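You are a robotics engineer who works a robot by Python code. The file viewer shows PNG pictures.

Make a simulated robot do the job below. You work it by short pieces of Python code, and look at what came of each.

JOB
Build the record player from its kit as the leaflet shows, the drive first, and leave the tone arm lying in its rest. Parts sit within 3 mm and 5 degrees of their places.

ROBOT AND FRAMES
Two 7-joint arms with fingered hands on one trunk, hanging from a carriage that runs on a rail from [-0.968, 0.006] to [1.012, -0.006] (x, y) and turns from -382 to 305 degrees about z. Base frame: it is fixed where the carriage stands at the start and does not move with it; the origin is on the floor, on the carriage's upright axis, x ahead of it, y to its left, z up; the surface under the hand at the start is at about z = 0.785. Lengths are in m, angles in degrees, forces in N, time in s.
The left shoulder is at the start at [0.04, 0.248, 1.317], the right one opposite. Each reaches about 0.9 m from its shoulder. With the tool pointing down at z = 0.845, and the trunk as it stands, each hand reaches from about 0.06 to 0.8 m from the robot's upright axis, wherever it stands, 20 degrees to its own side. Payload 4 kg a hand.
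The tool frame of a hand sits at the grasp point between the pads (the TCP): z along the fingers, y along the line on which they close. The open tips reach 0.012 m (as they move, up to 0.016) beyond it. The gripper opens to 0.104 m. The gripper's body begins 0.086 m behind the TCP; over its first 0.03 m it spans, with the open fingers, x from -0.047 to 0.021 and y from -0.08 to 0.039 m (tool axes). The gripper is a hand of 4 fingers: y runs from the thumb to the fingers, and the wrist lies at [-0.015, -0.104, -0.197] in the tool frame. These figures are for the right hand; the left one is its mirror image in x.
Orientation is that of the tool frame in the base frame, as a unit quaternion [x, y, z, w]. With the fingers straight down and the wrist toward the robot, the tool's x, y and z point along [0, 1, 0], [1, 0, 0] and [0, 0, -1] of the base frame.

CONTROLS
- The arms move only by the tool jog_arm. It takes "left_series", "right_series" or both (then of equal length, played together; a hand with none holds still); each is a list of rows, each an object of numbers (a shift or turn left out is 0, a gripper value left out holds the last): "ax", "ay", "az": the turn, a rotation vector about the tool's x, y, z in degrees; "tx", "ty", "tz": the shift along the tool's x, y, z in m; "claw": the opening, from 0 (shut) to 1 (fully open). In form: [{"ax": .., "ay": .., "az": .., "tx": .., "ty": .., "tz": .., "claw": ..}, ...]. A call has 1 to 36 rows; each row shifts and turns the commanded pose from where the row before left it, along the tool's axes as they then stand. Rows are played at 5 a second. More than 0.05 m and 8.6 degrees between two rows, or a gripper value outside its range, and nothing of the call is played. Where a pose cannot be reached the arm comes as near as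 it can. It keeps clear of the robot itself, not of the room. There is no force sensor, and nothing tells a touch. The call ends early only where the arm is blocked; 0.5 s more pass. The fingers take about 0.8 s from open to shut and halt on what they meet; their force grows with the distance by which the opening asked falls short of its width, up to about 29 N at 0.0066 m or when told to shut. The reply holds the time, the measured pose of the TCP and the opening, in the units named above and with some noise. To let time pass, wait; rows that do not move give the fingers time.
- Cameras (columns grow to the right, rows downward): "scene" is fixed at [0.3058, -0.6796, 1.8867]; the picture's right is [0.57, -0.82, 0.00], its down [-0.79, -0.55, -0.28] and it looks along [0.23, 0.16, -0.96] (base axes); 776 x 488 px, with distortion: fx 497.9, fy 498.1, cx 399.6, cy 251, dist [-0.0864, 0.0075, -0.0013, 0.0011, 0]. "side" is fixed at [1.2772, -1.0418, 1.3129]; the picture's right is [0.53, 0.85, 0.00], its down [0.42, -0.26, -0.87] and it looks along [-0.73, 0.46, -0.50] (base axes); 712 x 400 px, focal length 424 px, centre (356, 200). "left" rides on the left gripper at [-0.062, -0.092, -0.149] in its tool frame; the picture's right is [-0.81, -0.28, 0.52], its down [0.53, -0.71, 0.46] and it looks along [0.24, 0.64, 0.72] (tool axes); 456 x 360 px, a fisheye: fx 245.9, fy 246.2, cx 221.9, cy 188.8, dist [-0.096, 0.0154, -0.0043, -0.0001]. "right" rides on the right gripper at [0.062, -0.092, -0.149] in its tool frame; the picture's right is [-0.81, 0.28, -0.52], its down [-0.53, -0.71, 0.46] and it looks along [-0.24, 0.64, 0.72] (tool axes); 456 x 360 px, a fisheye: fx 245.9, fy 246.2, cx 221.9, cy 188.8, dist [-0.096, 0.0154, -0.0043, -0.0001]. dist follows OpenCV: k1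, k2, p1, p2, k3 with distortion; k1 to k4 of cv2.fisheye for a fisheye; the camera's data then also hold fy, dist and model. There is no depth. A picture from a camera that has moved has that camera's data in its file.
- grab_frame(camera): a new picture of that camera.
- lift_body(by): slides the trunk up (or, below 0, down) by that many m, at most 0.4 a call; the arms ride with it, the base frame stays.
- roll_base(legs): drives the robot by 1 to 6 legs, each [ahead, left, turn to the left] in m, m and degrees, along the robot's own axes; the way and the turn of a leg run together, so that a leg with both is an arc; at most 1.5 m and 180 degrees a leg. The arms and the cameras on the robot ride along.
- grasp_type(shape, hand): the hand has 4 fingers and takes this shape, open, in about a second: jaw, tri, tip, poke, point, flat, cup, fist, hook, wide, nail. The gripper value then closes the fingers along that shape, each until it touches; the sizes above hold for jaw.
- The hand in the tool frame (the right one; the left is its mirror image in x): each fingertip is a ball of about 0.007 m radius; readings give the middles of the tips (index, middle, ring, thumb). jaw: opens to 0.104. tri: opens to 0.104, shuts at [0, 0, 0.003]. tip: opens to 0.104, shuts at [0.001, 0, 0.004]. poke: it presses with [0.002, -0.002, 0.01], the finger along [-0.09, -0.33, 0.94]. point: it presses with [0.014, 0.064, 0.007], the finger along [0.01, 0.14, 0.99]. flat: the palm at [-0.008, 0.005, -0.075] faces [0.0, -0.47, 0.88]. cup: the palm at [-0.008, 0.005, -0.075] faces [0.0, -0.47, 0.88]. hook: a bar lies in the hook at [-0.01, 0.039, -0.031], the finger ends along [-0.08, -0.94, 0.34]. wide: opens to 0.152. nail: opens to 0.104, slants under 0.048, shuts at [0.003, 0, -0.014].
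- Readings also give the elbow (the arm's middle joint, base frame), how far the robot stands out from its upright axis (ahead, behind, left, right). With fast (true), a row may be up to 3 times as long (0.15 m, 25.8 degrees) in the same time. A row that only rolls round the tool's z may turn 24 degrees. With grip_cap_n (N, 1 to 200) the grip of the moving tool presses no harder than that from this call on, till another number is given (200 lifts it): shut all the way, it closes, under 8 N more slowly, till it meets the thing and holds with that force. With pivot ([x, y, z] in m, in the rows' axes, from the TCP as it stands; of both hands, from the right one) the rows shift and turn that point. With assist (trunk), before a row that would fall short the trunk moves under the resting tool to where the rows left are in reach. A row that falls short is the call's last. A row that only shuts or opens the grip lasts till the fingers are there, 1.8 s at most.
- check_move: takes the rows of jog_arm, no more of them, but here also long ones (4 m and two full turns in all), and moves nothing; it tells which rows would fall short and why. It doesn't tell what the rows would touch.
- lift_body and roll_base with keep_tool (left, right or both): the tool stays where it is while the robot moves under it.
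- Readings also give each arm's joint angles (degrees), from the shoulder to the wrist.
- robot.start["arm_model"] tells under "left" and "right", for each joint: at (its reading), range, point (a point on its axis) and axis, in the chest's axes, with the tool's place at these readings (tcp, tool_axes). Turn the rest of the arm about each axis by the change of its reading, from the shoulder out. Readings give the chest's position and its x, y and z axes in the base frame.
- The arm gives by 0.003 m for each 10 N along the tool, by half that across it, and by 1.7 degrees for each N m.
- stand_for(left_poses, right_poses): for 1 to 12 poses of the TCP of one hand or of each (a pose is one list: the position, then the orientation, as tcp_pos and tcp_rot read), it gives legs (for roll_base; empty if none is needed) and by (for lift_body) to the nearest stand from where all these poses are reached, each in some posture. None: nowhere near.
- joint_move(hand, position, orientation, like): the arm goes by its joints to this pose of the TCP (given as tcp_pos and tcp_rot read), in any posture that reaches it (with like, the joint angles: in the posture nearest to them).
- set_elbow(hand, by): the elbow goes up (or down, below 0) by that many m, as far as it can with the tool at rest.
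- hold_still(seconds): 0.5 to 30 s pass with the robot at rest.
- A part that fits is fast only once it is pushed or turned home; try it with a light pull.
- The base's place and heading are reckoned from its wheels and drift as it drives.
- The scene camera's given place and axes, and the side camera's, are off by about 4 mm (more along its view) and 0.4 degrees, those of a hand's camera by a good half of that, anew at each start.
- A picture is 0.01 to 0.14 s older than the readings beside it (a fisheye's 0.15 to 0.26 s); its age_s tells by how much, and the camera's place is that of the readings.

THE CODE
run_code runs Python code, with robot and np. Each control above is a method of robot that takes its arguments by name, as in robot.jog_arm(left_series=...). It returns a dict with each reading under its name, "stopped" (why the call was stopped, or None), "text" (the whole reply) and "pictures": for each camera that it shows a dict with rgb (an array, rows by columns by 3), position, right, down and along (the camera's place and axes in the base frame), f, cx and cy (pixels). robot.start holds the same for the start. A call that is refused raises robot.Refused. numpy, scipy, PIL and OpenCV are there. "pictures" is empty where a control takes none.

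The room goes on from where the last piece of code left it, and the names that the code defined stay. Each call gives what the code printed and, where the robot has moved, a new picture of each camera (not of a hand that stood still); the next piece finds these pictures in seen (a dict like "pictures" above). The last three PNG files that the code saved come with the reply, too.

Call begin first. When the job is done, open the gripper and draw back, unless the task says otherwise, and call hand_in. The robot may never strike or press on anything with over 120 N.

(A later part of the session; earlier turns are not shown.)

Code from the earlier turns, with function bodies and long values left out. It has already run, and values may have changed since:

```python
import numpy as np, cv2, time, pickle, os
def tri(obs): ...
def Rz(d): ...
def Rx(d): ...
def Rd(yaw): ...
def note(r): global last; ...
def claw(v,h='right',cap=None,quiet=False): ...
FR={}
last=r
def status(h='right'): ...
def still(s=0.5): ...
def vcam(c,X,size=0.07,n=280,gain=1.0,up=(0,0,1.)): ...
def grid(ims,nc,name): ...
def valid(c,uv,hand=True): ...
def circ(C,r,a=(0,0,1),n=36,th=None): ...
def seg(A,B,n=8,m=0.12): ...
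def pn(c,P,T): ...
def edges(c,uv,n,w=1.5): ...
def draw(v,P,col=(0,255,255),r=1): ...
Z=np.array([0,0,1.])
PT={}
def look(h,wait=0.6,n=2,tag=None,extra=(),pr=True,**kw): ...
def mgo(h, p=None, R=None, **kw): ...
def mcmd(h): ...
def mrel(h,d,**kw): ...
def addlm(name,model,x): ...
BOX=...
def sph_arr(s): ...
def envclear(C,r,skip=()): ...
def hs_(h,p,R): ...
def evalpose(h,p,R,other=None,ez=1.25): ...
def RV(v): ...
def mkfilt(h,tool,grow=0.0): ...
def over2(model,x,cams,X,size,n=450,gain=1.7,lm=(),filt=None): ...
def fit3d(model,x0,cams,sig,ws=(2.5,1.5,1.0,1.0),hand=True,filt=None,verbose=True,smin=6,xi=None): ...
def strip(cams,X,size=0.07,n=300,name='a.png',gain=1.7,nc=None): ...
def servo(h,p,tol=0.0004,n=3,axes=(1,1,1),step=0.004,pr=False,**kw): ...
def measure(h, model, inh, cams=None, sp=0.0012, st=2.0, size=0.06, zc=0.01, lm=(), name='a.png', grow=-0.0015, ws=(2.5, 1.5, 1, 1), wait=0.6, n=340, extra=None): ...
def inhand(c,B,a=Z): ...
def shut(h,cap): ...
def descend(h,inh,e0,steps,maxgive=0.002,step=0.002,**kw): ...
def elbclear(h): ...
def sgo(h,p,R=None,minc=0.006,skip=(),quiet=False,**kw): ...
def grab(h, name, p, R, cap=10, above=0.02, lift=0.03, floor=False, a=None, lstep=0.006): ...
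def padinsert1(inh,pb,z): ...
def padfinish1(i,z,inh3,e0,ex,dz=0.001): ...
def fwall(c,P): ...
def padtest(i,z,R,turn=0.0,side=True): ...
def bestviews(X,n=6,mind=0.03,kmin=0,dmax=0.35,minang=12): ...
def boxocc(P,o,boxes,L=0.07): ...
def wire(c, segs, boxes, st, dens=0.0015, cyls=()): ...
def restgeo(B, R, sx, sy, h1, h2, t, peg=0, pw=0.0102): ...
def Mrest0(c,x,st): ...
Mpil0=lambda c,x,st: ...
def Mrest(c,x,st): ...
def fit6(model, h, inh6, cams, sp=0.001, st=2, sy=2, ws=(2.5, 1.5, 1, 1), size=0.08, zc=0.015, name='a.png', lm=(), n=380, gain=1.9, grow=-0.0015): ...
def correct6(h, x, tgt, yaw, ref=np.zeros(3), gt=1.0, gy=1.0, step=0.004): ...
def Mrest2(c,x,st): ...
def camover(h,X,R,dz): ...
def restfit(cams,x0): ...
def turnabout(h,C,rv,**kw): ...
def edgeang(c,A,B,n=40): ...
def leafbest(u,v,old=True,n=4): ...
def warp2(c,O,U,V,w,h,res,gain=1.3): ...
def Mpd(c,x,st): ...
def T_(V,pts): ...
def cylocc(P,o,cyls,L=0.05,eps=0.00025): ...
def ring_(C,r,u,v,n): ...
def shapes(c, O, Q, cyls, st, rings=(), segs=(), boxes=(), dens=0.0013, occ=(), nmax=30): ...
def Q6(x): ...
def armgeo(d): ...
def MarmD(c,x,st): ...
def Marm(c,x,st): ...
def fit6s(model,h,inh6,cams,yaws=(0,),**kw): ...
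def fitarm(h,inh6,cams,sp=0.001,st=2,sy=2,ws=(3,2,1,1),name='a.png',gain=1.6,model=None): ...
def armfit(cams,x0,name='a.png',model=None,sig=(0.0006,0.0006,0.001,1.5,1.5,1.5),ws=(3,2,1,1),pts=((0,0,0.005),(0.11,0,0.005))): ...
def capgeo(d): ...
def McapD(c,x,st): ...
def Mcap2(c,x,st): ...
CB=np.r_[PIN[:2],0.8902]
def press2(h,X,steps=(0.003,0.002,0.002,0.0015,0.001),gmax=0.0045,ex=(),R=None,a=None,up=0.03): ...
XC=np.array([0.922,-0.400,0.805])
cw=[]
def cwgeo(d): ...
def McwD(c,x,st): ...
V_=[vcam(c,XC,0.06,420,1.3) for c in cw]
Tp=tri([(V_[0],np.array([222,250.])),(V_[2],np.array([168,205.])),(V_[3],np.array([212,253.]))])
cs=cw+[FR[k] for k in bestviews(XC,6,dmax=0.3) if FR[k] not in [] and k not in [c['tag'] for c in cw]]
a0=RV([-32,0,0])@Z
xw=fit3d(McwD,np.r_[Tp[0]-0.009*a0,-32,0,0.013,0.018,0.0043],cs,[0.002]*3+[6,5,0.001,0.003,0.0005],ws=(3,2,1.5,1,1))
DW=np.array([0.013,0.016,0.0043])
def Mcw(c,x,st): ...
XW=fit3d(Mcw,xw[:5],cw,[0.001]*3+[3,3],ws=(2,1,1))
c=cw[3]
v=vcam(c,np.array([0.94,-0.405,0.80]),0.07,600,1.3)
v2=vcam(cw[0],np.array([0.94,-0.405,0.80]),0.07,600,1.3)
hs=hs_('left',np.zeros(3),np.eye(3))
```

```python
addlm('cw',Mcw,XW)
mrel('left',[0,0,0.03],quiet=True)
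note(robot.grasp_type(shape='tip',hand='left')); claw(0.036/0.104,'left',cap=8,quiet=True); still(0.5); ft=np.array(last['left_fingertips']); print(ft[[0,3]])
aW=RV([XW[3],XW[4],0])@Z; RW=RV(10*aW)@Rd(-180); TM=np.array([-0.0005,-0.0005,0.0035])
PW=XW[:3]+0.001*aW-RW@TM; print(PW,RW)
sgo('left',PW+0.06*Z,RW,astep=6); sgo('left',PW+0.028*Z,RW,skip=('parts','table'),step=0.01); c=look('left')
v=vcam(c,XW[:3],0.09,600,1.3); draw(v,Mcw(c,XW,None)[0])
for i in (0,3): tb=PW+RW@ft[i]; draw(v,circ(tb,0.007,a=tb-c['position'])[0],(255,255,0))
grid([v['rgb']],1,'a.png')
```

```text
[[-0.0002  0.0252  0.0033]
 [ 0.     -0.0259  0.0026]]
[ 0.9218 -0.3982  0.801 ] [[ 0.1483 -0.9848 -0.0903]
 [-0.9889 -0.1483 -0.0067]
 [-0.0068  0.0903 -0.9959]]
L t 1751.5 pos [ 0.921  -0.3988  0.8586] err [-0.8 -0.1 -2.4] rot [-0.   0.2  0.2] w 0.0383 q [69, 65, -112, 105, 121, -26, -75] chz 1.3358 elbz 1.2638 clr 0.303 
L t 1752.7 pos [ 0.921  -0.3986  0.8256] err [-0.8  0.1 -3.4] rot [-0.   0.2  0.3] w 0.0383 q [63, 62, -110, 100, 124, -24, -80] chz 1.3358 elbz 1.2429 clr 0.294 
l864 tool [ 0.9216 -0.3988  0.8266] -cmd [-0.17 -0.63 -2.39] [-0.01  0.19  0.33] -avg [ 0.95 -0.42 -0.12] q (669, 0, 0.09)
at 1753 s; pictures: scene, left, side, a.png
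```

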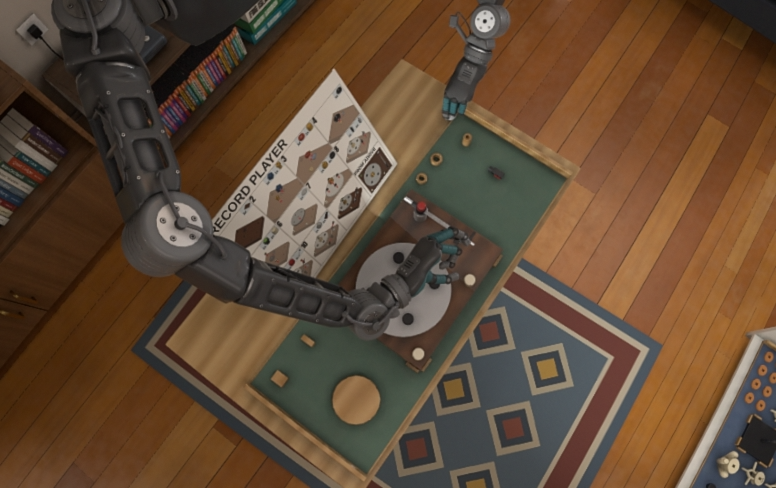

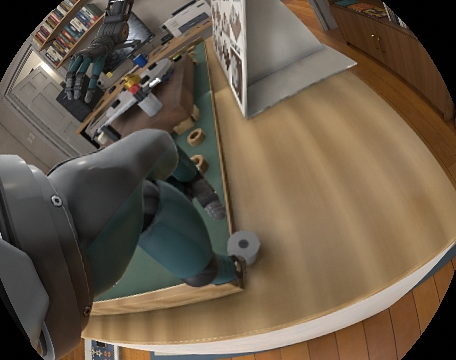

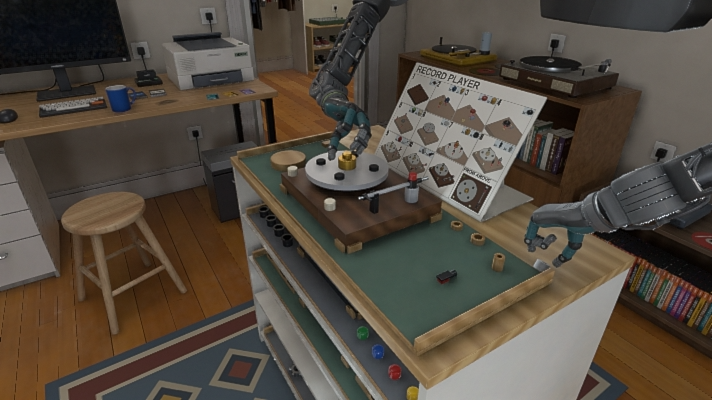

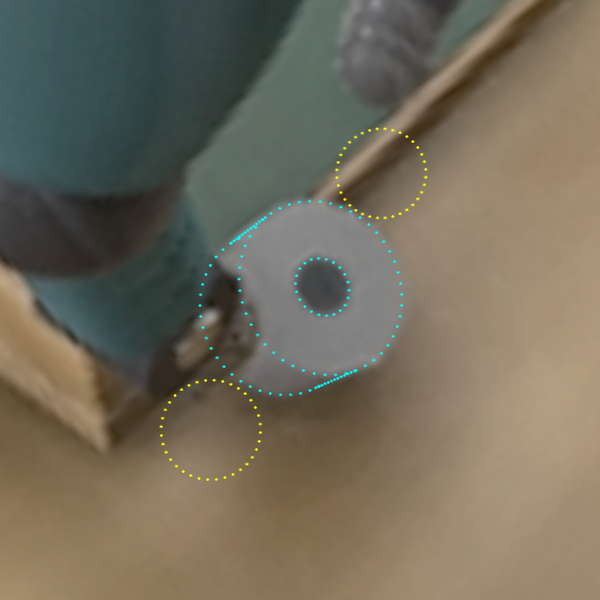

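```python
c0,c1,c2=grab('left','cw',PW,RW,cap=10,above=0.015,lift=0.03,a=Z,lstep=0.005)
inhW=inhand(c0,XW[:3],aW); print(inhW)
x,inhW1,_=measure('left',Mcw,inhW,cams=[c2],size=0.06,zc=0.0,st=5,sp=0.001,n=400,name='b.png',ws=(3,2,1,1))
strip([c0,c1,c2],lambda c:c['tool'][0],0.08,450,'a.png',1.3)
```

```text
l867 servo err [ 0.99  0.6  -0.14] (653, 0, 0.08)
l868 tool [ 0.9216 -0.3981  0.8023] -cmd [-0.13 -0.93 -1.22] [-0.01  0.13  0.35] -avg [ 0.1  -0.32  0.36] q (630, 0, 0.08)
shut 0.0201 [[-0.0011, 0.0169, 0.004], [0.0087, -0.0043, -0.058], [0.0248, -0.0053, -0.0646], [-0.0009, -0.0183, 0.0025]]
L t 1761.7 pos [ 0.9213 -0.3984  0.8295] err [-0.5 -0.7 -4. ] rot [-0.   0.2  0.2] w 0.0201 q [64, 62, -110, 101, 124, -24, -80] chz 1.336 elbz 1.247 clr 0.296 
w 0.0201 [[-0.0011, 0.0169, 0.004], [0.0088, -0.0033, -0.0577], [0.0251, -0.0046, -0.065], [-0.0009, -0.0183, 0.0025]]
(array([ 0.0001, -0.0008,  0.0056]), array([-0.5195, -0.0017, -0.8545]))
  fit n [74] med 0.17
l870 part [ 0.9204 -0.3977  0.8256] tilt [-30.4  -0.7] in hand [-0.3  0.6  4.9] tool-cmd [-0.3 -0.7 -3.1] [(629, 0, 0.09)]
at 1762 s; pictures: scene, left, side, b.png, a.png
```

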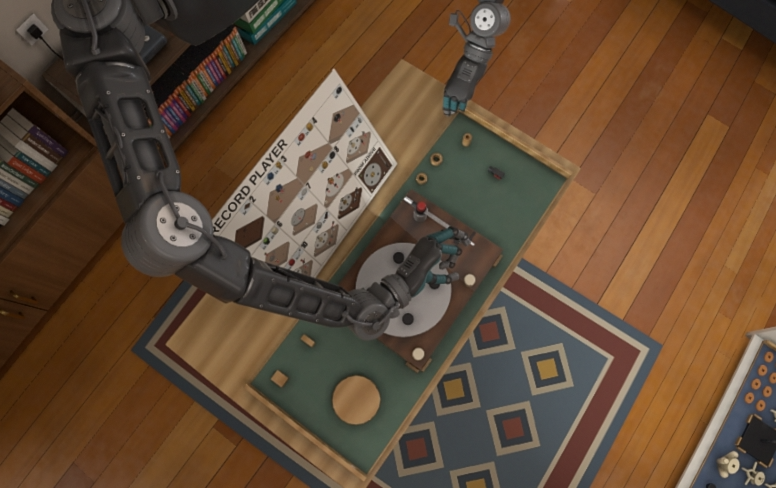

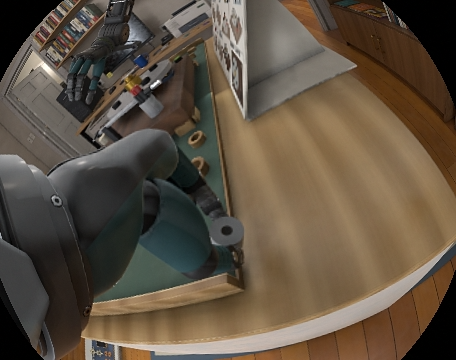

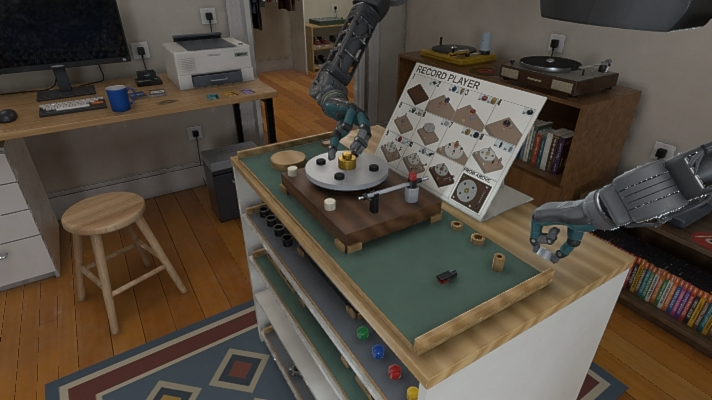

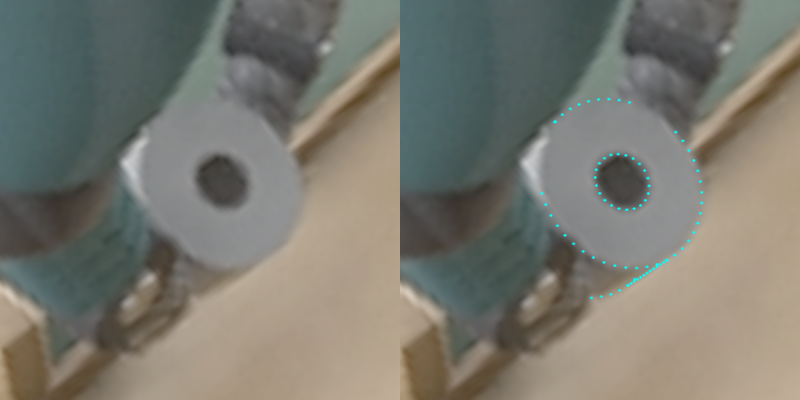

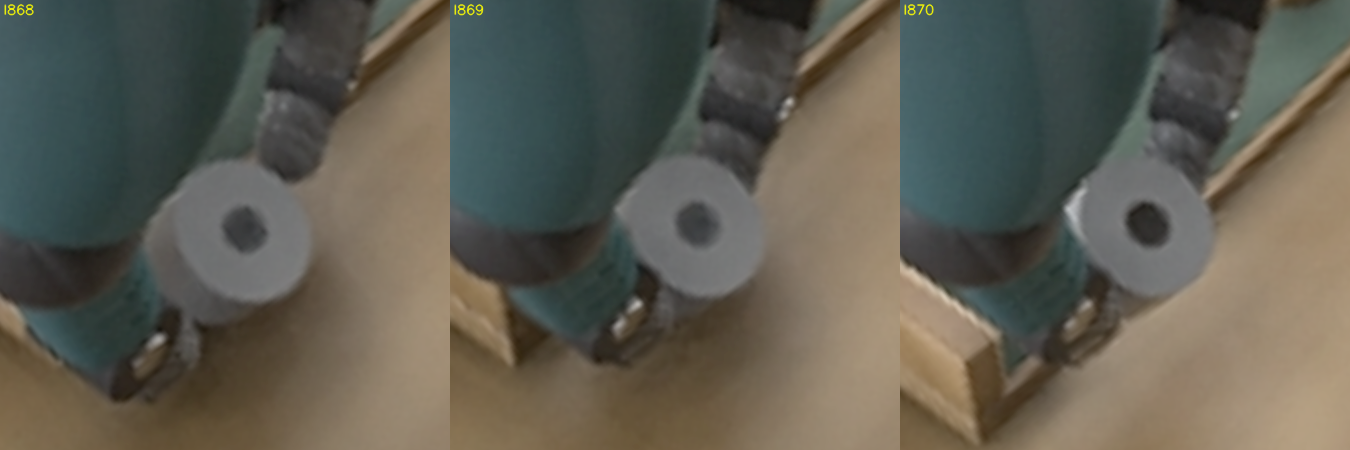

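```python
BOX0=dict(BOX)
BOX['table']=(0.03,1.0,-0.745,-0.2,0.7955); BOX.pop('parts',None)
BOX['wallR']=(0.943,0.955,-0.745,-0.408,0.815); BOX['wallL']=(0.112,0.126,-0.745,-0.408,0.815)
BOX['h1']=(0.72,0.749,-0.454,-0.424,0.812); BOX['h2']=(0.779,0.815,-0.459,-0.423,0.815); BOX['h3']=(0.865,0.893,-0.487,-0.459,0.832); BOX['cart']=(0.838,0.864,-0.6,-0.555,0.814)
print({k:v for k,v in PT.items()})
mgo('left',np.r_[mcmd('left')[0][:2],0.90],step=0.012)
for X in ([0.775,-0.55],[0.775,-0.575],[0.76,-0.54]):
  for yw in (-180,-165):
    for ph in (-52,-58):
        R=Rz(yw+180)@Rx(ph)@Rd(-180); p=np.r_[X,0.8085]-R@inhW1[0]; ev=evalpose('left',p,R,None,1.22)
        s=hs_('left',p,R); C,r=sph_arr(s); big=r>0.012
        print(X,yw,ph,envclear(C[big],r[big]),ev['q'],round(ev['e'],4),ev['aenv'],(R@inhW1[1]).round(2))
```

```text
{'hole_c': array([ 0.4787, -0.5656,  0.8384,  0.0083]), 'hole_tl': array([ 0.3872, -0.4651,  0.8383,  0.0084]), 'hole_tr': array([ 0.642 , -0.4965,  0.8387,  0.0084]), 'sq': array([ 0.6414, -0.5965,  0.8384,  0.0107,  0.0112, -0.6535]), 'mhole': array([ 0.4791, -0.4889,  0.8382,  0.0333,  0.0332, -0.4507]), 'post': array([ 0.479 , -0.5133,  0.0089,  0.0049,  0.0193,  0.0022]), 'pinA': array([ 0.5783, -0.6679,  0.0103,  0.0027]), 'pinB': array([ 0.3861, -0.6671,  0.01  ,  0.0027]), 'knobA': array([ 0.7126, -0.6238,  0.8121,  0.0116,  0.0174]), 'knobB': array([ 0.9805, -0.5647,  0.802 ,  0.0119,  0.0174]), 'cap': array([ 0.7989, -0.6823,  0.806 ,  0.0085,  0.0116]), 'pad2': array([ 0.7409, -0.6739,  0.8037,  0.0119,  0.0088]), 'pulley': array([ 0.964 , -0.6332,  0.7946,  0.0066,  0.0101]), 'plinth': array([ 0.5238, -0.5658,  0.3196,  0.2494, -0.2496]), 'bearing': array([ 0.8018, -0.5124,  0.8246,  0.012 ,  0.0096,  0.0075,  0.0295,  0.0041]), 'motor': array([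 0.9106, -0.5769,  0.8229,  0.0313,  0.0317,  0.0289, -0.3602]), 'idler': array([ 0.866 , -0.6379,  0.8036,  0.0165,  0.0085,  0.0026]), 'sub': array([ 0.8789, -0.473 ,  0.834 ,  0.0342,  0.0107,  0.0033,  0.0293]), 'pad3': array([ 0.8998, -0.696 ,  0.8038,  0.0119,  0.0086]), 'weight': array([ 0.7389, -0.51  ,  0.8175,  0.0213,  0.0249,  0.0096,  0.0136]), 'motor_in': array([ 0.479 , -0.4885,  0.8464, -0.5971]), 'idler_in': array([ 0.4787, -0.5133,  0.8481,  0.2476, -0.2946]), 'pad4': array([ 0.9669, -0.6928,  0.7936,  0.0119,  0.0085]), 'rim': array([ 0.9436,  0.9535,  0.8137, -0.3116]), 'lamp': array([ 0.3287, -0.4898,  0.8167,  0.0088,  0.0012,  0.0051,  0.0229,  0.0088]), 'platter': array([ 0.2352, -0.6145,  0.8281,  0.1003, -0.    ,  0.0036]), 'ppins': array([ 0.0647, 44.3886,  0.0028,  0.0015])}
L t 1763.8 pos [ 0.9222 -0.3983  0.8959] err [ 0.4 -0.6 -4.1] rot [0.  0.2 0.4] w 0.0204 q [74, 68, -114, 110, 117, -28, -69] chz 1.3367 elbz 1.2829 clr 0.312 
[0.775, -0.55] -180 -52 (np.float64(0.01502369510976001), 'table') [  68.   30. -127.   87.  131.   30. -111.] 0.0 0.075 [-0.01  0.99  0.13]
[0.775, -0.55] -180 -58 (np.float64(0.012262019763710469), 'table') [  67.   28. -130.   86.  127.   37. -110.] 0.0 0.068 [-0.01  1.    0.03]
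[0.775, -0.55] -165 -52 (np.float64(0.01502369510976001), 'table') [  62.   29. -120.   89.  151.   43. -126.] 0.0 0.076 [-0.27  0.95  0.13]
[0.775, -0.55] -165 -58 (np.float64(0.012262019763710469), 'table') [  58.   28. -118.   87.  144.   47. -127.] 0.0 0.06 [-0.27  0.96  0.03]
[0.775, -0.575] -180 -52 (np.float64(0.013113242886671954), 'cart') [  69.   28. -128.   82.  129.   28. -105.] 0.0 0.066 [-0.01  0.99  0.13]
[0.775, -0.575] -180 -58 (np.float64(0.012258219728351333), 'cart') [  64.   29. -123.   82.  124.   31. -110.] 0.0 0.055 [-0.01  1.    0.03]
[0.775, -0.575] -165 -52 (np.float64(0.01502369510976001), 'table') [  63.   27. -120.   84.  151.   39. -124.] 0.0 0.077 [-0.27  0.95  0.13]
[0.775, -0.575] -165 -58 (np.float64(0.008045567062655412), 'h2') [  61.   26. -120.   83.  145.   45. -124.] 0.0 0.068 [-0.27  0.96  0.03]
[0.76, -0.54] -180 -52 (np.float64(0.01502369510976001), 'table') [  66.   30. -125.   88.  135.   31. -116.] 0.0 0.08 [-0.01  0.99  0.13]
[0.76, -0.54] -180 -58 (np.float64(0.012262019763710469), 'table') [  70.   25. -135.   87.  131.   41. -109.] 0.0 0.075 [-0.01  1.    0.03]
[0.76, -0.54] -165 -52 (np.float64(0.013148741335279447), 'plinth') [  62.   27. -120.   89.  152.   45. -127.] 0.0 0.059 [-0.27  0.95  0.13]
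[0.76, -0.54] -165 -58 (np.float64(0.012262019763710469), 'table') [  58.   26. -119.   88.  145.   49. -128.] 0.0 0.043 [-0.27  0.96  0.03]
at 1764 s; pictures: scene, left, side
```

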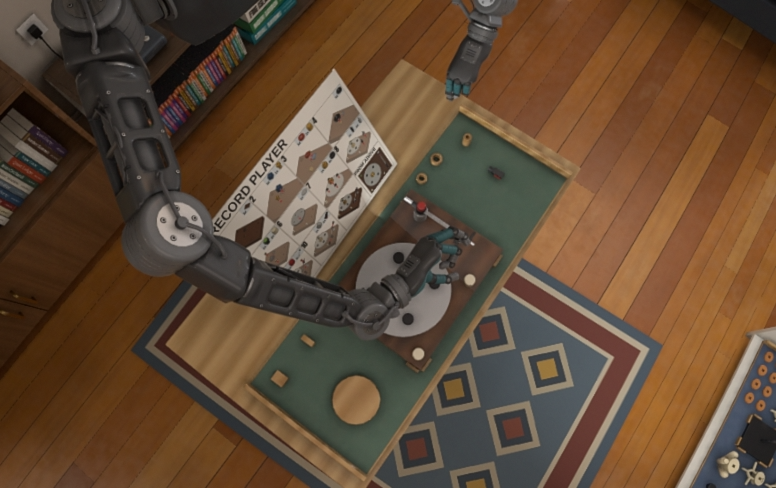

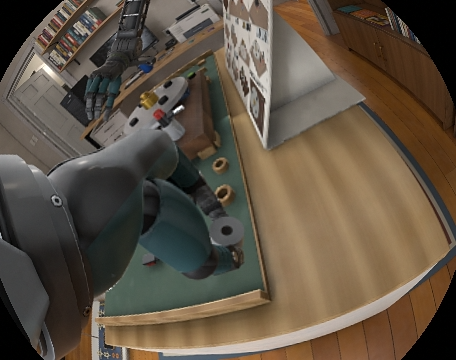

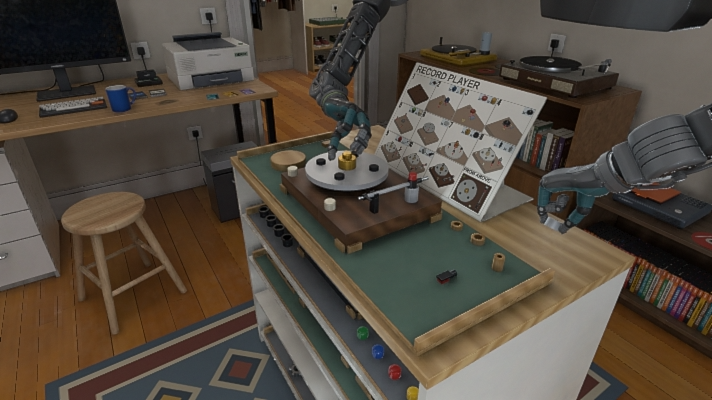

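```python
RPUT=Rx(-58)@Rd(-180); XPUT=np.array([0.775,-0.55,0.808]); PPUT=XPUT-RPUT@inhW1[0]
sgo('left',[0.80,-0.53,0.91],Rx(-10)@Rd(-180),astep=5)
sgo('left',PPUT+0.08*Z,RPUT,astep=4)
sgo('left',PPUT+0.025*Z,RPUT,step=0.012,skip=('table',))
c=look('left'); cr=look('right',wait=0,pr=False)
def cwfit(h,inh,cams,name='a.png',st=4,sp=0.001,ws=(3,2,1,1),size=0.06,lm=(),model=None,ax0=(0,1,0)):
    # ring with its axis near ax0; x=(centre, rotations about world x and z)
    p,R=cams[0]['tool']; a=R@inh[1]; a=a*np.sign(a@ax0); x0=np.r_[p+R@inh[0],np.degrees(np.arcsin(a[2])),np.degrees(np.arctan2(-a[0],a[1]))]
    fl=mkfilt(h,(p,R),-0.0015); x=fit3d(McwH,x0,cams,[sp]*3+[st,st],hand=False,filt=fl,ws=ws)
    a=Rz(x[4])@Rx(x[3])@np.array([0,1,0]); new=(R.T@(x[:3]-p),R.T@a)
    print(cams[0]['tag'],'ring',x[:3],'pitch/yaw',x[3:].round(1),'in hand',(new[0]*1e3).round(1),new[1].round(3),'tool-cmd',((p-cams[0]['cmd'][0])*1e3).round(1),[c['q'] for c in cams if 'q' in c])
    if name: grid(over2(McwH,x,cams,x[:3],size,n=400,lm=lm,filt=fl,gain=1.4),2*len(cams),name)
    return x,new
def McwH(c,x,st): return shapes(c,x[:3],Rz(x[4])@Rx(x[3]-90),st=st,**cwgeo(DW))
x,inhW2=cwfit('left',inhW1,[c,cr])
```

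```text
L t 1766.1 pos [ 0.8005 -0.5296  0.9076] err [ 0.5  0.9 -2.4] rot [-0.2  0.   0.1] w 0.0204 q [80, 39, -114, 90, 110, -27, -59] chz 1.3409 elbz 1.283 clr 0.297 
L t 1769.5 pos [ 0.7765 -0.5486  0.8886] err [ 0.9 -2.1 -2.3] rot [-0.1 -0.4  0.1] w 0.0198 q [32, 42, -73, 100, -13, -18, -6] chz 1.3389 elbz 1.1253 clr 0.183 
L t 1770.9 pos [ 0.7758 -0.5496  0.8336] err [ 0.2 -3.1 -2.3] rot [-0.1 -0.2  0.1] w 0.0198 q [25, 36, -67, 89, -21, -12, -6] chz 1.3389 elbz 1.0883 clr 0.160 
l871 tool [ 0.7745 -0.5482  0.8322] -cmd [-1.03 -2.19 -3.68] [-0.03 -0.11  0.14] -avg [-0.78 -0.47 -0.13] q (434, 0, 0.11)
  fit n [80, 40] med 0.24
l871 ring [ 0.7743 -0.551   0.8301] pitch/yaw [-3.   0.4] in hand [-0.3  0.3  3.5] [-0.573  0.005 -0.82 ] tool-cmd [-1.  -2.2 -3.7] [(434, 0, 0.11), (631, 0, 0.08)]
at 1771 s; pictures: scene, left, side, a.png
```

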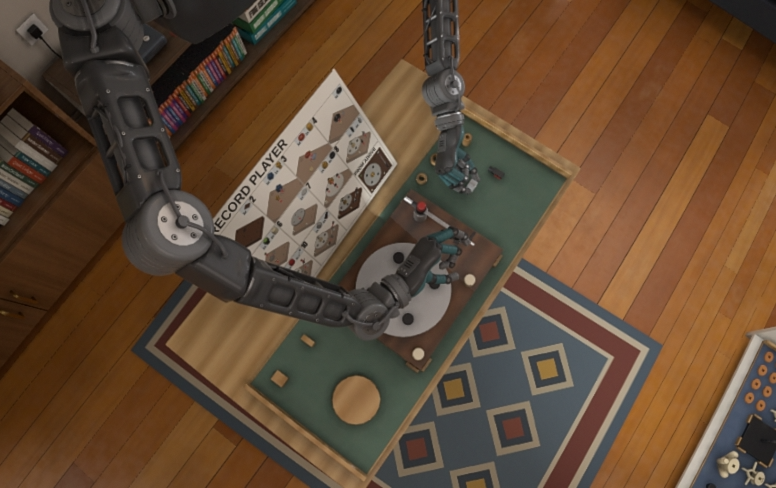

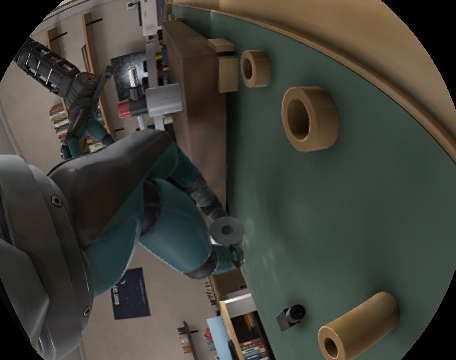

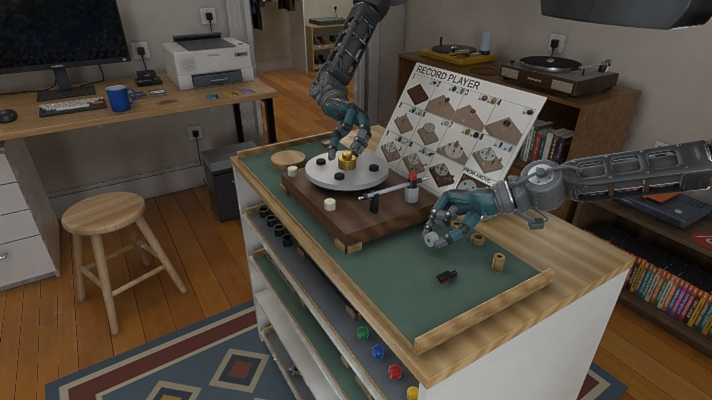

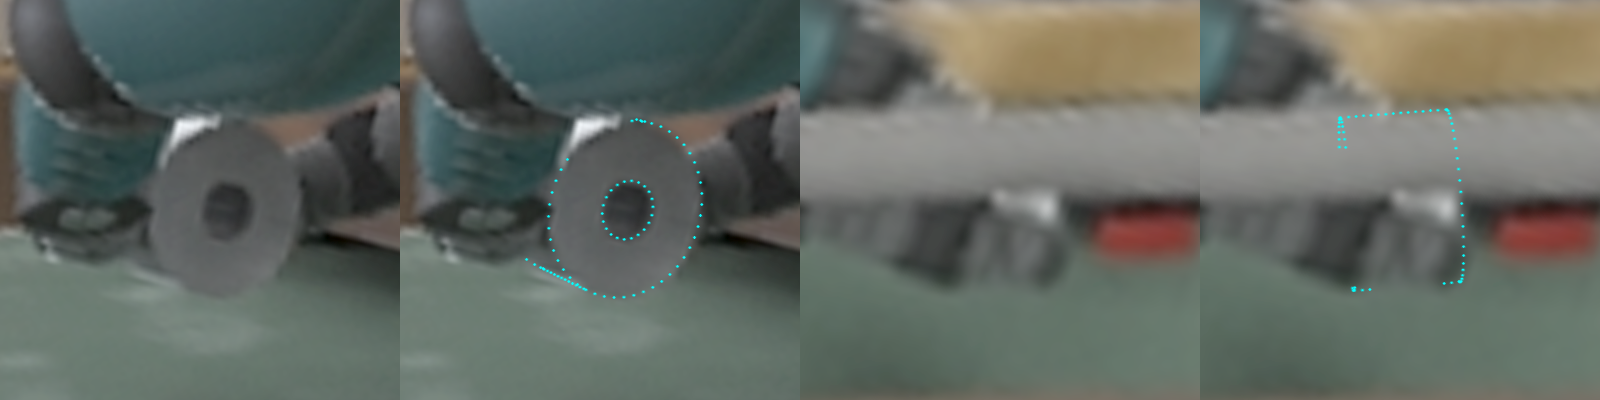

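```python
x,inhW2=cwfit('left',inhW1,[c],name=None)
e0=c['tool'][0]-c['cmd'][0]
c,g=descend('left',inhW2,e0,[0.015,0.003,0.002,0.0015,0.001,0.001,0.001],maxgive=0.0013,step=0.004)
x,inhW3=cwfit('left',inhW2,[c],name='b.png'); print(elbclear('left'),last['left_elbow'])
```

```text
fit n [77] med 0.24
l871 ring [ 0.7733 -0.5522  0.8297] pitch/yaw [-2.1 -0.6] in hand [-0.   1.2  4.8] [-0.56  -0.013 -0.829] tool-cmd [-1.  -2.2 -3.7] [(434, 0, 0.11)]
l873 part(if not slipped) [ 0.7749 -0.5506  0.8145] give [ 1.5  1.6 -0.2]
l874 part(if not slipped) [ 0.7746 -0.5507  0.8117] give [1.3 1.5 0. ]
l875 part(if not slipped) [ 0.7746 -0.5513  0.8097] give [1.3 0.9 0. ]
l876 part(if not slipped) [ 0.774  -0.5516  0.808 ] give [ 0.7  0.6 -0.2]
l877 part(if not slipped) [ 0.7737 -0.5517  0.807 ] give [ 0.4  0.5 -0.1]
l878 part(if not slipped) [ 0.7738 -0.5517  0.807 ] give [0.5 0.5 0.9]
l879 part(if not slipped) [ 0.7736 -0.5518  0.8065] give [0.3 0.5 1.3]
  fit n [70] med 0.23
l879 ring [ 0.7744 -0.5515  0.8066] pitch/yaw [0.  0.6] in hand [-0.   0.4  4.5] [-0.528  0.008 -0.849] tool-cmd [-0.7 -1.7 -2.3] [(436, 0, 0.11)]
0.23619992401448203 [1.1109, -0.1677, 1.0756]
at 1780 s; pictures: scene, left, side, b.png
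```

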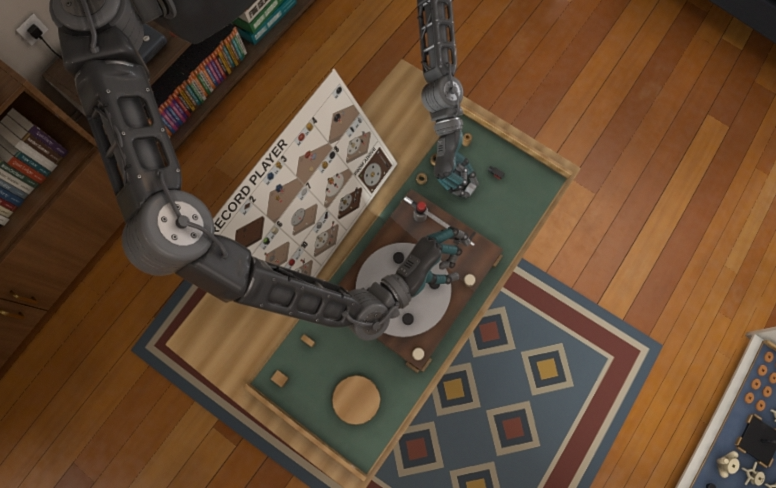

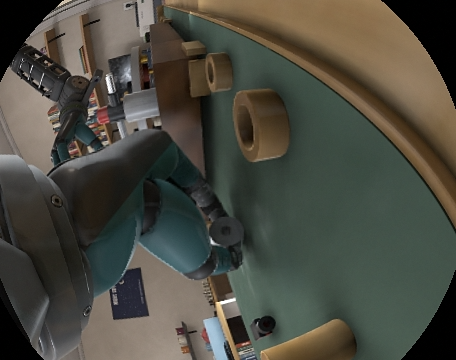

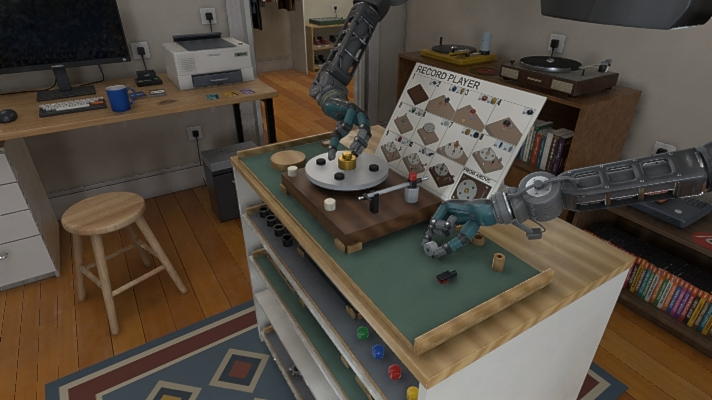

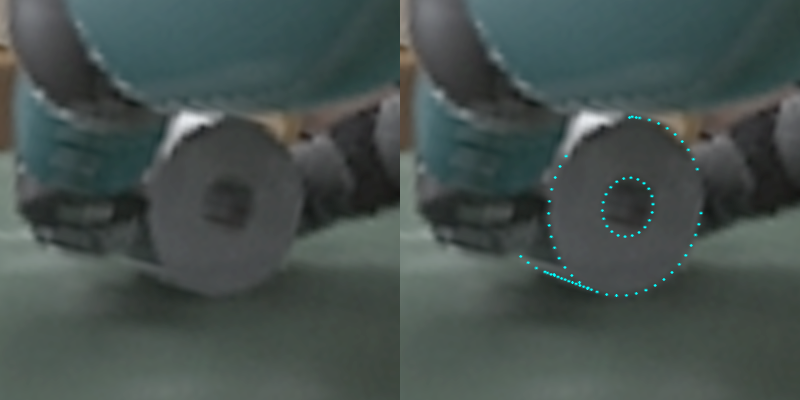

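```python
mrel('left',[0,0,0.001],step=0.001,quiet=True,check=False)
claw(0.025/0.104,'left',cap=3,quiet=True); still(0.5); claw(0.032/0.104,'left',cap=3,quiet=True); still(1.0)
c=look('left',pr=False); x,i4=cwfit('left',inhW3,[c],name='b.png'); print(last['left_fingertips'])
CWC=x[:3].copy(); ims=[c]
mrel('left',[0,0,0.002],step=0.001,quiet=True,check=False)
p,R=mcmd('left'); ce=CWC+0.002*Z-(c['tool'][0]-c['cmd'][0])
for k in range(2):
    turnabout('left',ce,[29,0,0],astep=3); c=look('left',pr=False); ims.append(c); status('left')
    print('tipmid-ring',((c['tool'][0]+c['tool'][1]@TM-CWC)*1e3).round(1))
strip(ims,CWC,0.08,450,'a.png',1.4)
```

```text
fit n [85] med 0.21
l880 ring [ 0.7768 -0.5525  0.8056] pitch/yaw [ 1.1 -0.3] in hand [-0.4 -1.4  6.2] [-0.512 -0.007 -0.859] tool-cmd [-0.2 -1.6 -3.1] [(439, 0, 0.1)]
[[0.0004, 0.0232, 0.0037], [0.0077, -0.0044, -0.0468], [0.0246, -0.0072, -0.0553], [-0.0002, -0.024, 0.0026]]
L t 1787.9 pos [ 0.7762 -0.5516  0.8135] err [ 0.6 -2.7 -2.9] rot [-0.3  0.   0.2] w 0.0321 q [70, 31, -119, 82, 33, -6, 2] chz 1.3388 elbz 1.2262 clr 0.216 
tipmid-ring [-0.8  1.   4.2]
L t 1790.8 pos [ 0.7759 -0.5533  0.8135] err [ 0.3 -1.4 -3.4] rot [-0.2 -0.2  0.2] w 0.0322 q [83, 10, -148, 58, 10, 32, 70] chz 1.339 elbz 1.2766 clr 0.285 
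tipmid-ring [-0.3 -0.2  4.6]
at 1791 s; pictures: scene, left, side, b.png, a.png
```

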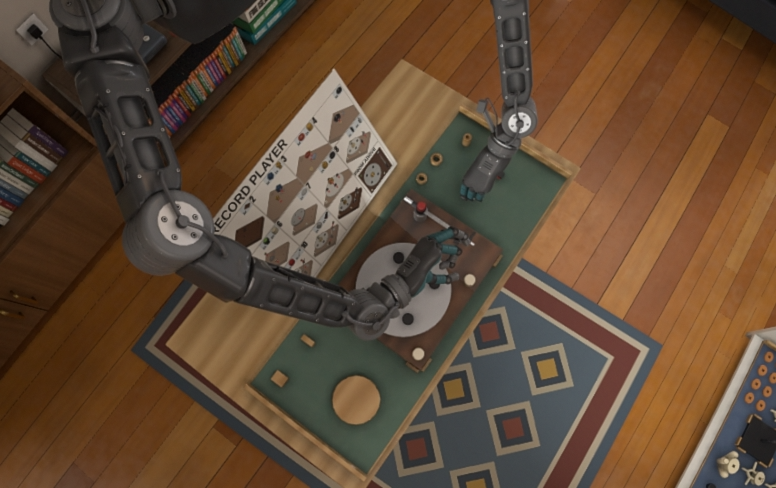

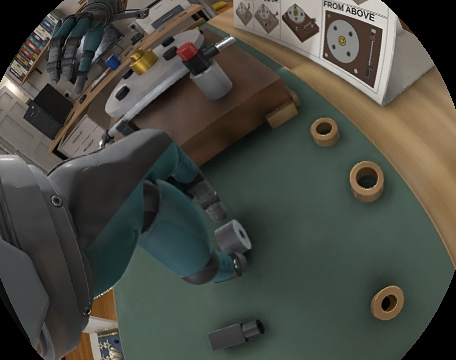

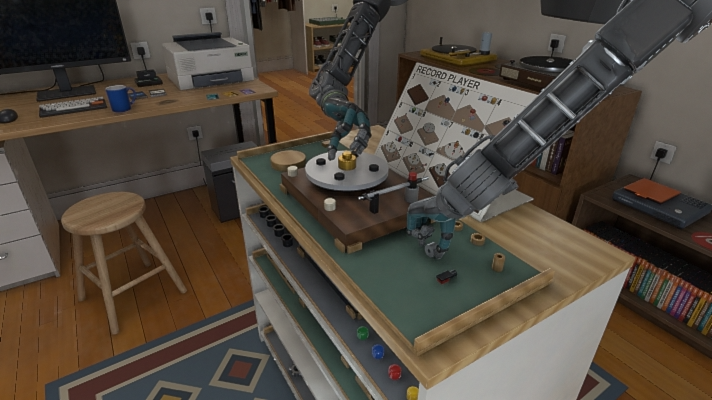

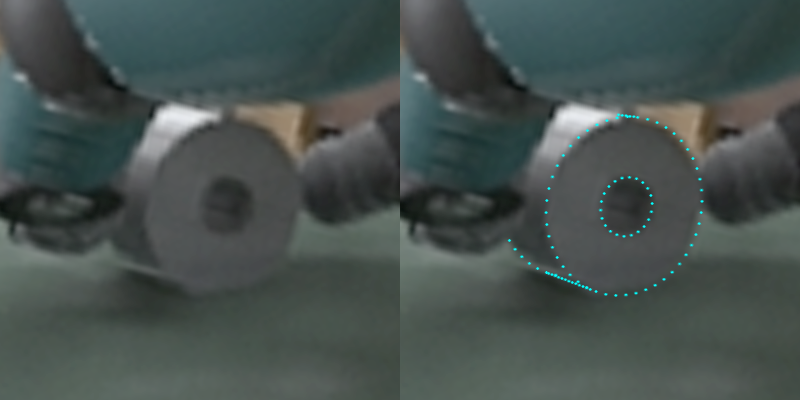

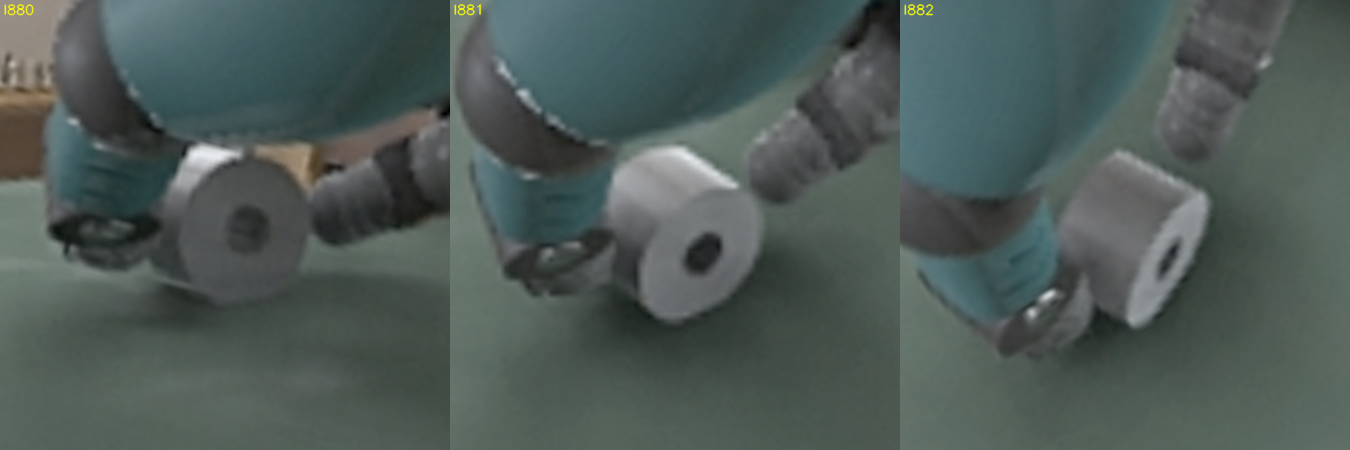

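```python
xs=[fit3d(McwH,np.r_[CWC[:2],0.8072,0,0],[c_],[0.002,0.002,0.0003,0.1,3],hand=False,filt=mkfilt('left',c_['tool'],-0.0015),ws=(3,2,1,1),verbose=False) for c_ in ims]; print(np.array(xs))
def fown(c,P): return mkfilt(c['cam'],c['tool'],-0.0015)(c,P)
xj=fit3d(McwH,xs[-1],ims[1:],[0.002,0.002,0.001,0.1,3],hand=False,filt=fown,ws=(2,1,1)); print(xj)
grid(over2(McwH,xj,ims[1:],xj[:3],0.05,n=400,filt=fown,gain=1.4),4,'b.png')
RW2=Rz(xj[4])@Rd(-180); PW2=xj[:3]-RW2@np.array([-0.0005,-0.0005,0.0035]); print(PW2)
c=servo('left',PW2,tol=0.0005,n=4); c0=c
shut('left',16); c1=look('left',pr=False,wait=0)
mrel('left',[0,0,0.03],step=0.005,quiet=True); c2=look('left',pr=False)
inhW=inhand(c0,xj[:3],Rz(xj[4])@np.array([0,1,0.])); print(inhW)
x,inhW5=cwfit('left',inhW,[c2],name='a.png',st=3,sp=0.0007)
```

```text
[[ 0.7783 -0.5506  0.8063 -0.0121  1.7929]
 [ 0.7792 -0.549   0.807  -0.0133  0.7169]
 [ 0.7797 -0.5515  0.8072 -0.0168  6.1071]]
  fit n [49, 58] med 0.33
[ 0.7802 -0.5512  0.8076 -0.0388  6.594 ]
[ 0.7798 -0.5517  0.8111]
l884 servo err [-0.44  0.11  0.21] (590, 11, 0.08)
shut 0.0194 [[0.0, 0.0142, 0.0043], [0.0078, -0.0036, -0.0556], [0.025, -0.0061, -0.0636], [-0.0002, -0.018, 0.003]]
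(array([-0.0004, -0.0009,  0.0037]), array([-0.9938,  0.1114, -0.0025]))
  fit n [66] med 0.18
l886 ring [ 0.7808 -0.5509  0.8374] pitch/yaw [-5.5  3.1] in hand [-0.6 -0.9  3.8] [-0.994  0.051  0.093] tool-cmd [ 0.5 -1.7 -3.1] [(413, 13, 0.07)]
at 1797 s; pictures: scene, left, side, b.png, a.png
```

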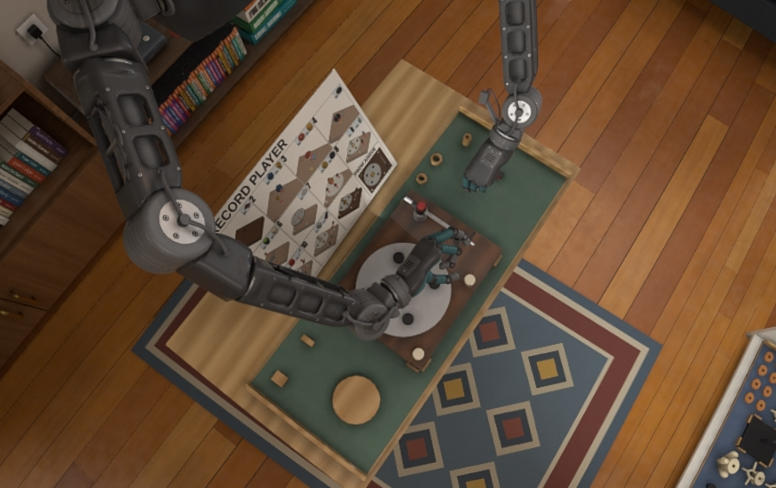

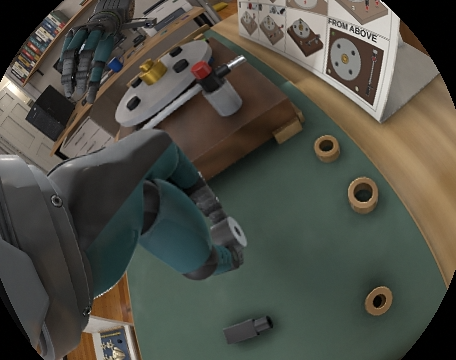

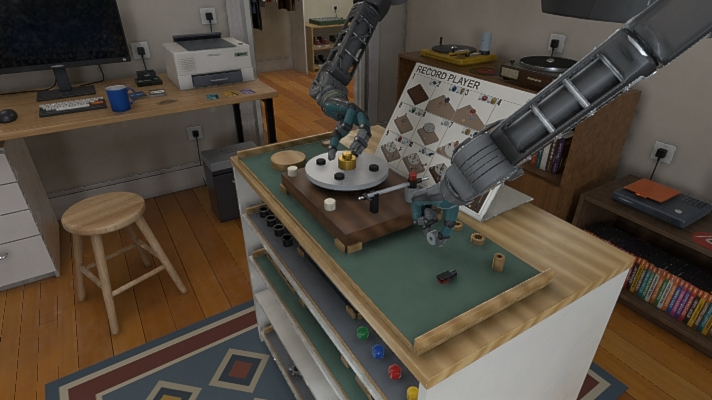

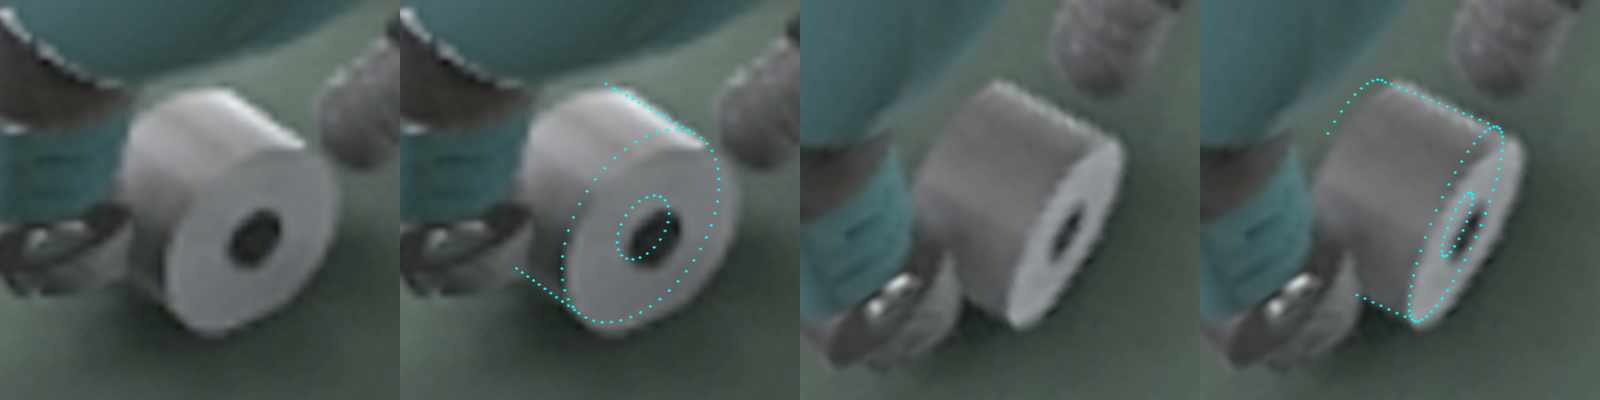

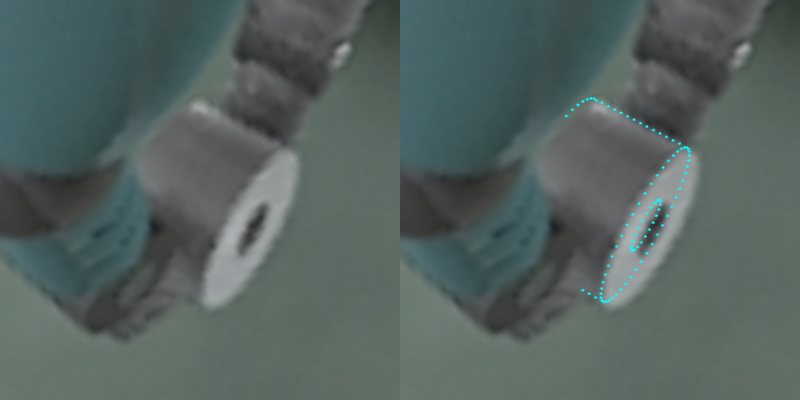

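```python
def escore(model,x,cams,filt=None,hand=False):
    tot=0;n_=0
    for c in cams:
        P,T,_=model(c,x,None); uv,n=pn(c,P,T); ok=valid(c,uv,hand)
        if filt is not None: ok&=filt(c,P)
        if ok.sum()<3: continue
        d,s,k=edges(c,uv[ok],n[ok],1.5); tot+=np.sum(np.where(k,np.clip(s/20,0,1)*np.exp(-d**2/(2*0.45**2)),0)); n_+=ok.sum()
    return tot/max(n_,1)
def msfit(model,x0,cams,sig,n=14,filt=None,hand=False,ws=(2,1.2,0.8),seed=0,spread=1.3,wp=0.004,pr=True):
    rng=np.random.default_rng(seed); x0=np.array(x0,float); sig=np.array(sig,float); out=[]
    for i in range(n):
        xi=x0+(0 if i==0 else spread*rng.normal(size=len(x0))*sig)
        try: x=fit3d(model,x0,cams,sig,ws=ws,hand=hand,filt=filt,verbose=False,xi=xi)
        except Exception: continue
        out.append((escore(model,x,cams,filt,hand)-wp*np.sum(((x-x0)/sig)**2),x))
    out.sort(key=lambda a:-a[0])
    if pr: print('  scores',[round(a,2) for a,_ in out[:6]])
    return out[0][1]
def cwfit(h,inh,cams,name='a.png',st=3,sp=0.001,size=0.06,lm=(),n=12,xf=None):
    p,R=cams[0]['tool']; a=R@inh[1]; a=a*np.sign(a[1]); x0=np.r_[p+R@inh[0],np.degrees(np.arcsin(a[2])),np.degrees(np.arctan2(-a[0],a[1]))]
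    f0=mkfilt(h,(p,R),-0.0015); fl=f0 if xf is None else (lambda c,P:f0(c,P)&xf(c,P)); x=msfit(McwH,x0,cams,[sp]*3+[st,st],n=n,filt=fl)
    a=Rz(x[4])@Rx(x[3])@np.array([0,1,0]); new=(R.T@(x[:3]-p),R.T@a)
    print(cams[0]['tag'],'ring',x[:3],'pitch/yaw',x[3:].round(1),'in hand',(new[0]*1e3).round(1),new[1].round(3),'tool-cmd',((p-cams[0]['cmd'][0])*1e3).round(1),[c['q'] for c in cams if 'q' in c])
    if name: grid(over2(McwH,x,cams,x[:3],size,n=400,lm=lm,filt=fl,gain=1.4),2*len(cams),name)
    return x,new
xj=msfit(McwH,np.r_[0.779,-0.550,0.8076,0,1],ims[1:],[0.0015,0.0015,0.0007,0.1,3],filt=fown); print(xj)
grid(over2(McwH,xj,ims[1:],xj[:3],0.05,n=400,filt=fown,gain=1.4),4,'b.png')
inhW=inhand(c0,xj[:3],Rz(xj[4])@np.array([0,1,0.])); print(inhW)
x,inhW5=cwfit('left',inhW,[c2],n=20)
```

```text
scores [np.float64(0.74), np.float64(0.74), np.float64(0.74), np.float64(0.74), np.float64(0.73), np.float64(0.73)]
[ 0.7787 -0.55    0.8062 -0.017   0.0042]
(array([-0.0016,  0.0006,  0.0051]), array([-1.    , -0.0034, -0.0022]))
  scores [np.float64(0.83), np.float64(0.82), np.float64(0.82), np.float64(0.82), np.float64(0.82), np.float64(0.82)]
l886 ring [ 0.7801 -0.5499  0.8363] pitch/yaw [-0.3 -0.3] in hand [-1.7 -0.2  4.9] [-1.    -0.009  0.003] tool-cmd [ 0.5 -1.7 -3.1] [(413, 13, 0.07)]
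at 1797 s; pictures: b.png, a.png
```

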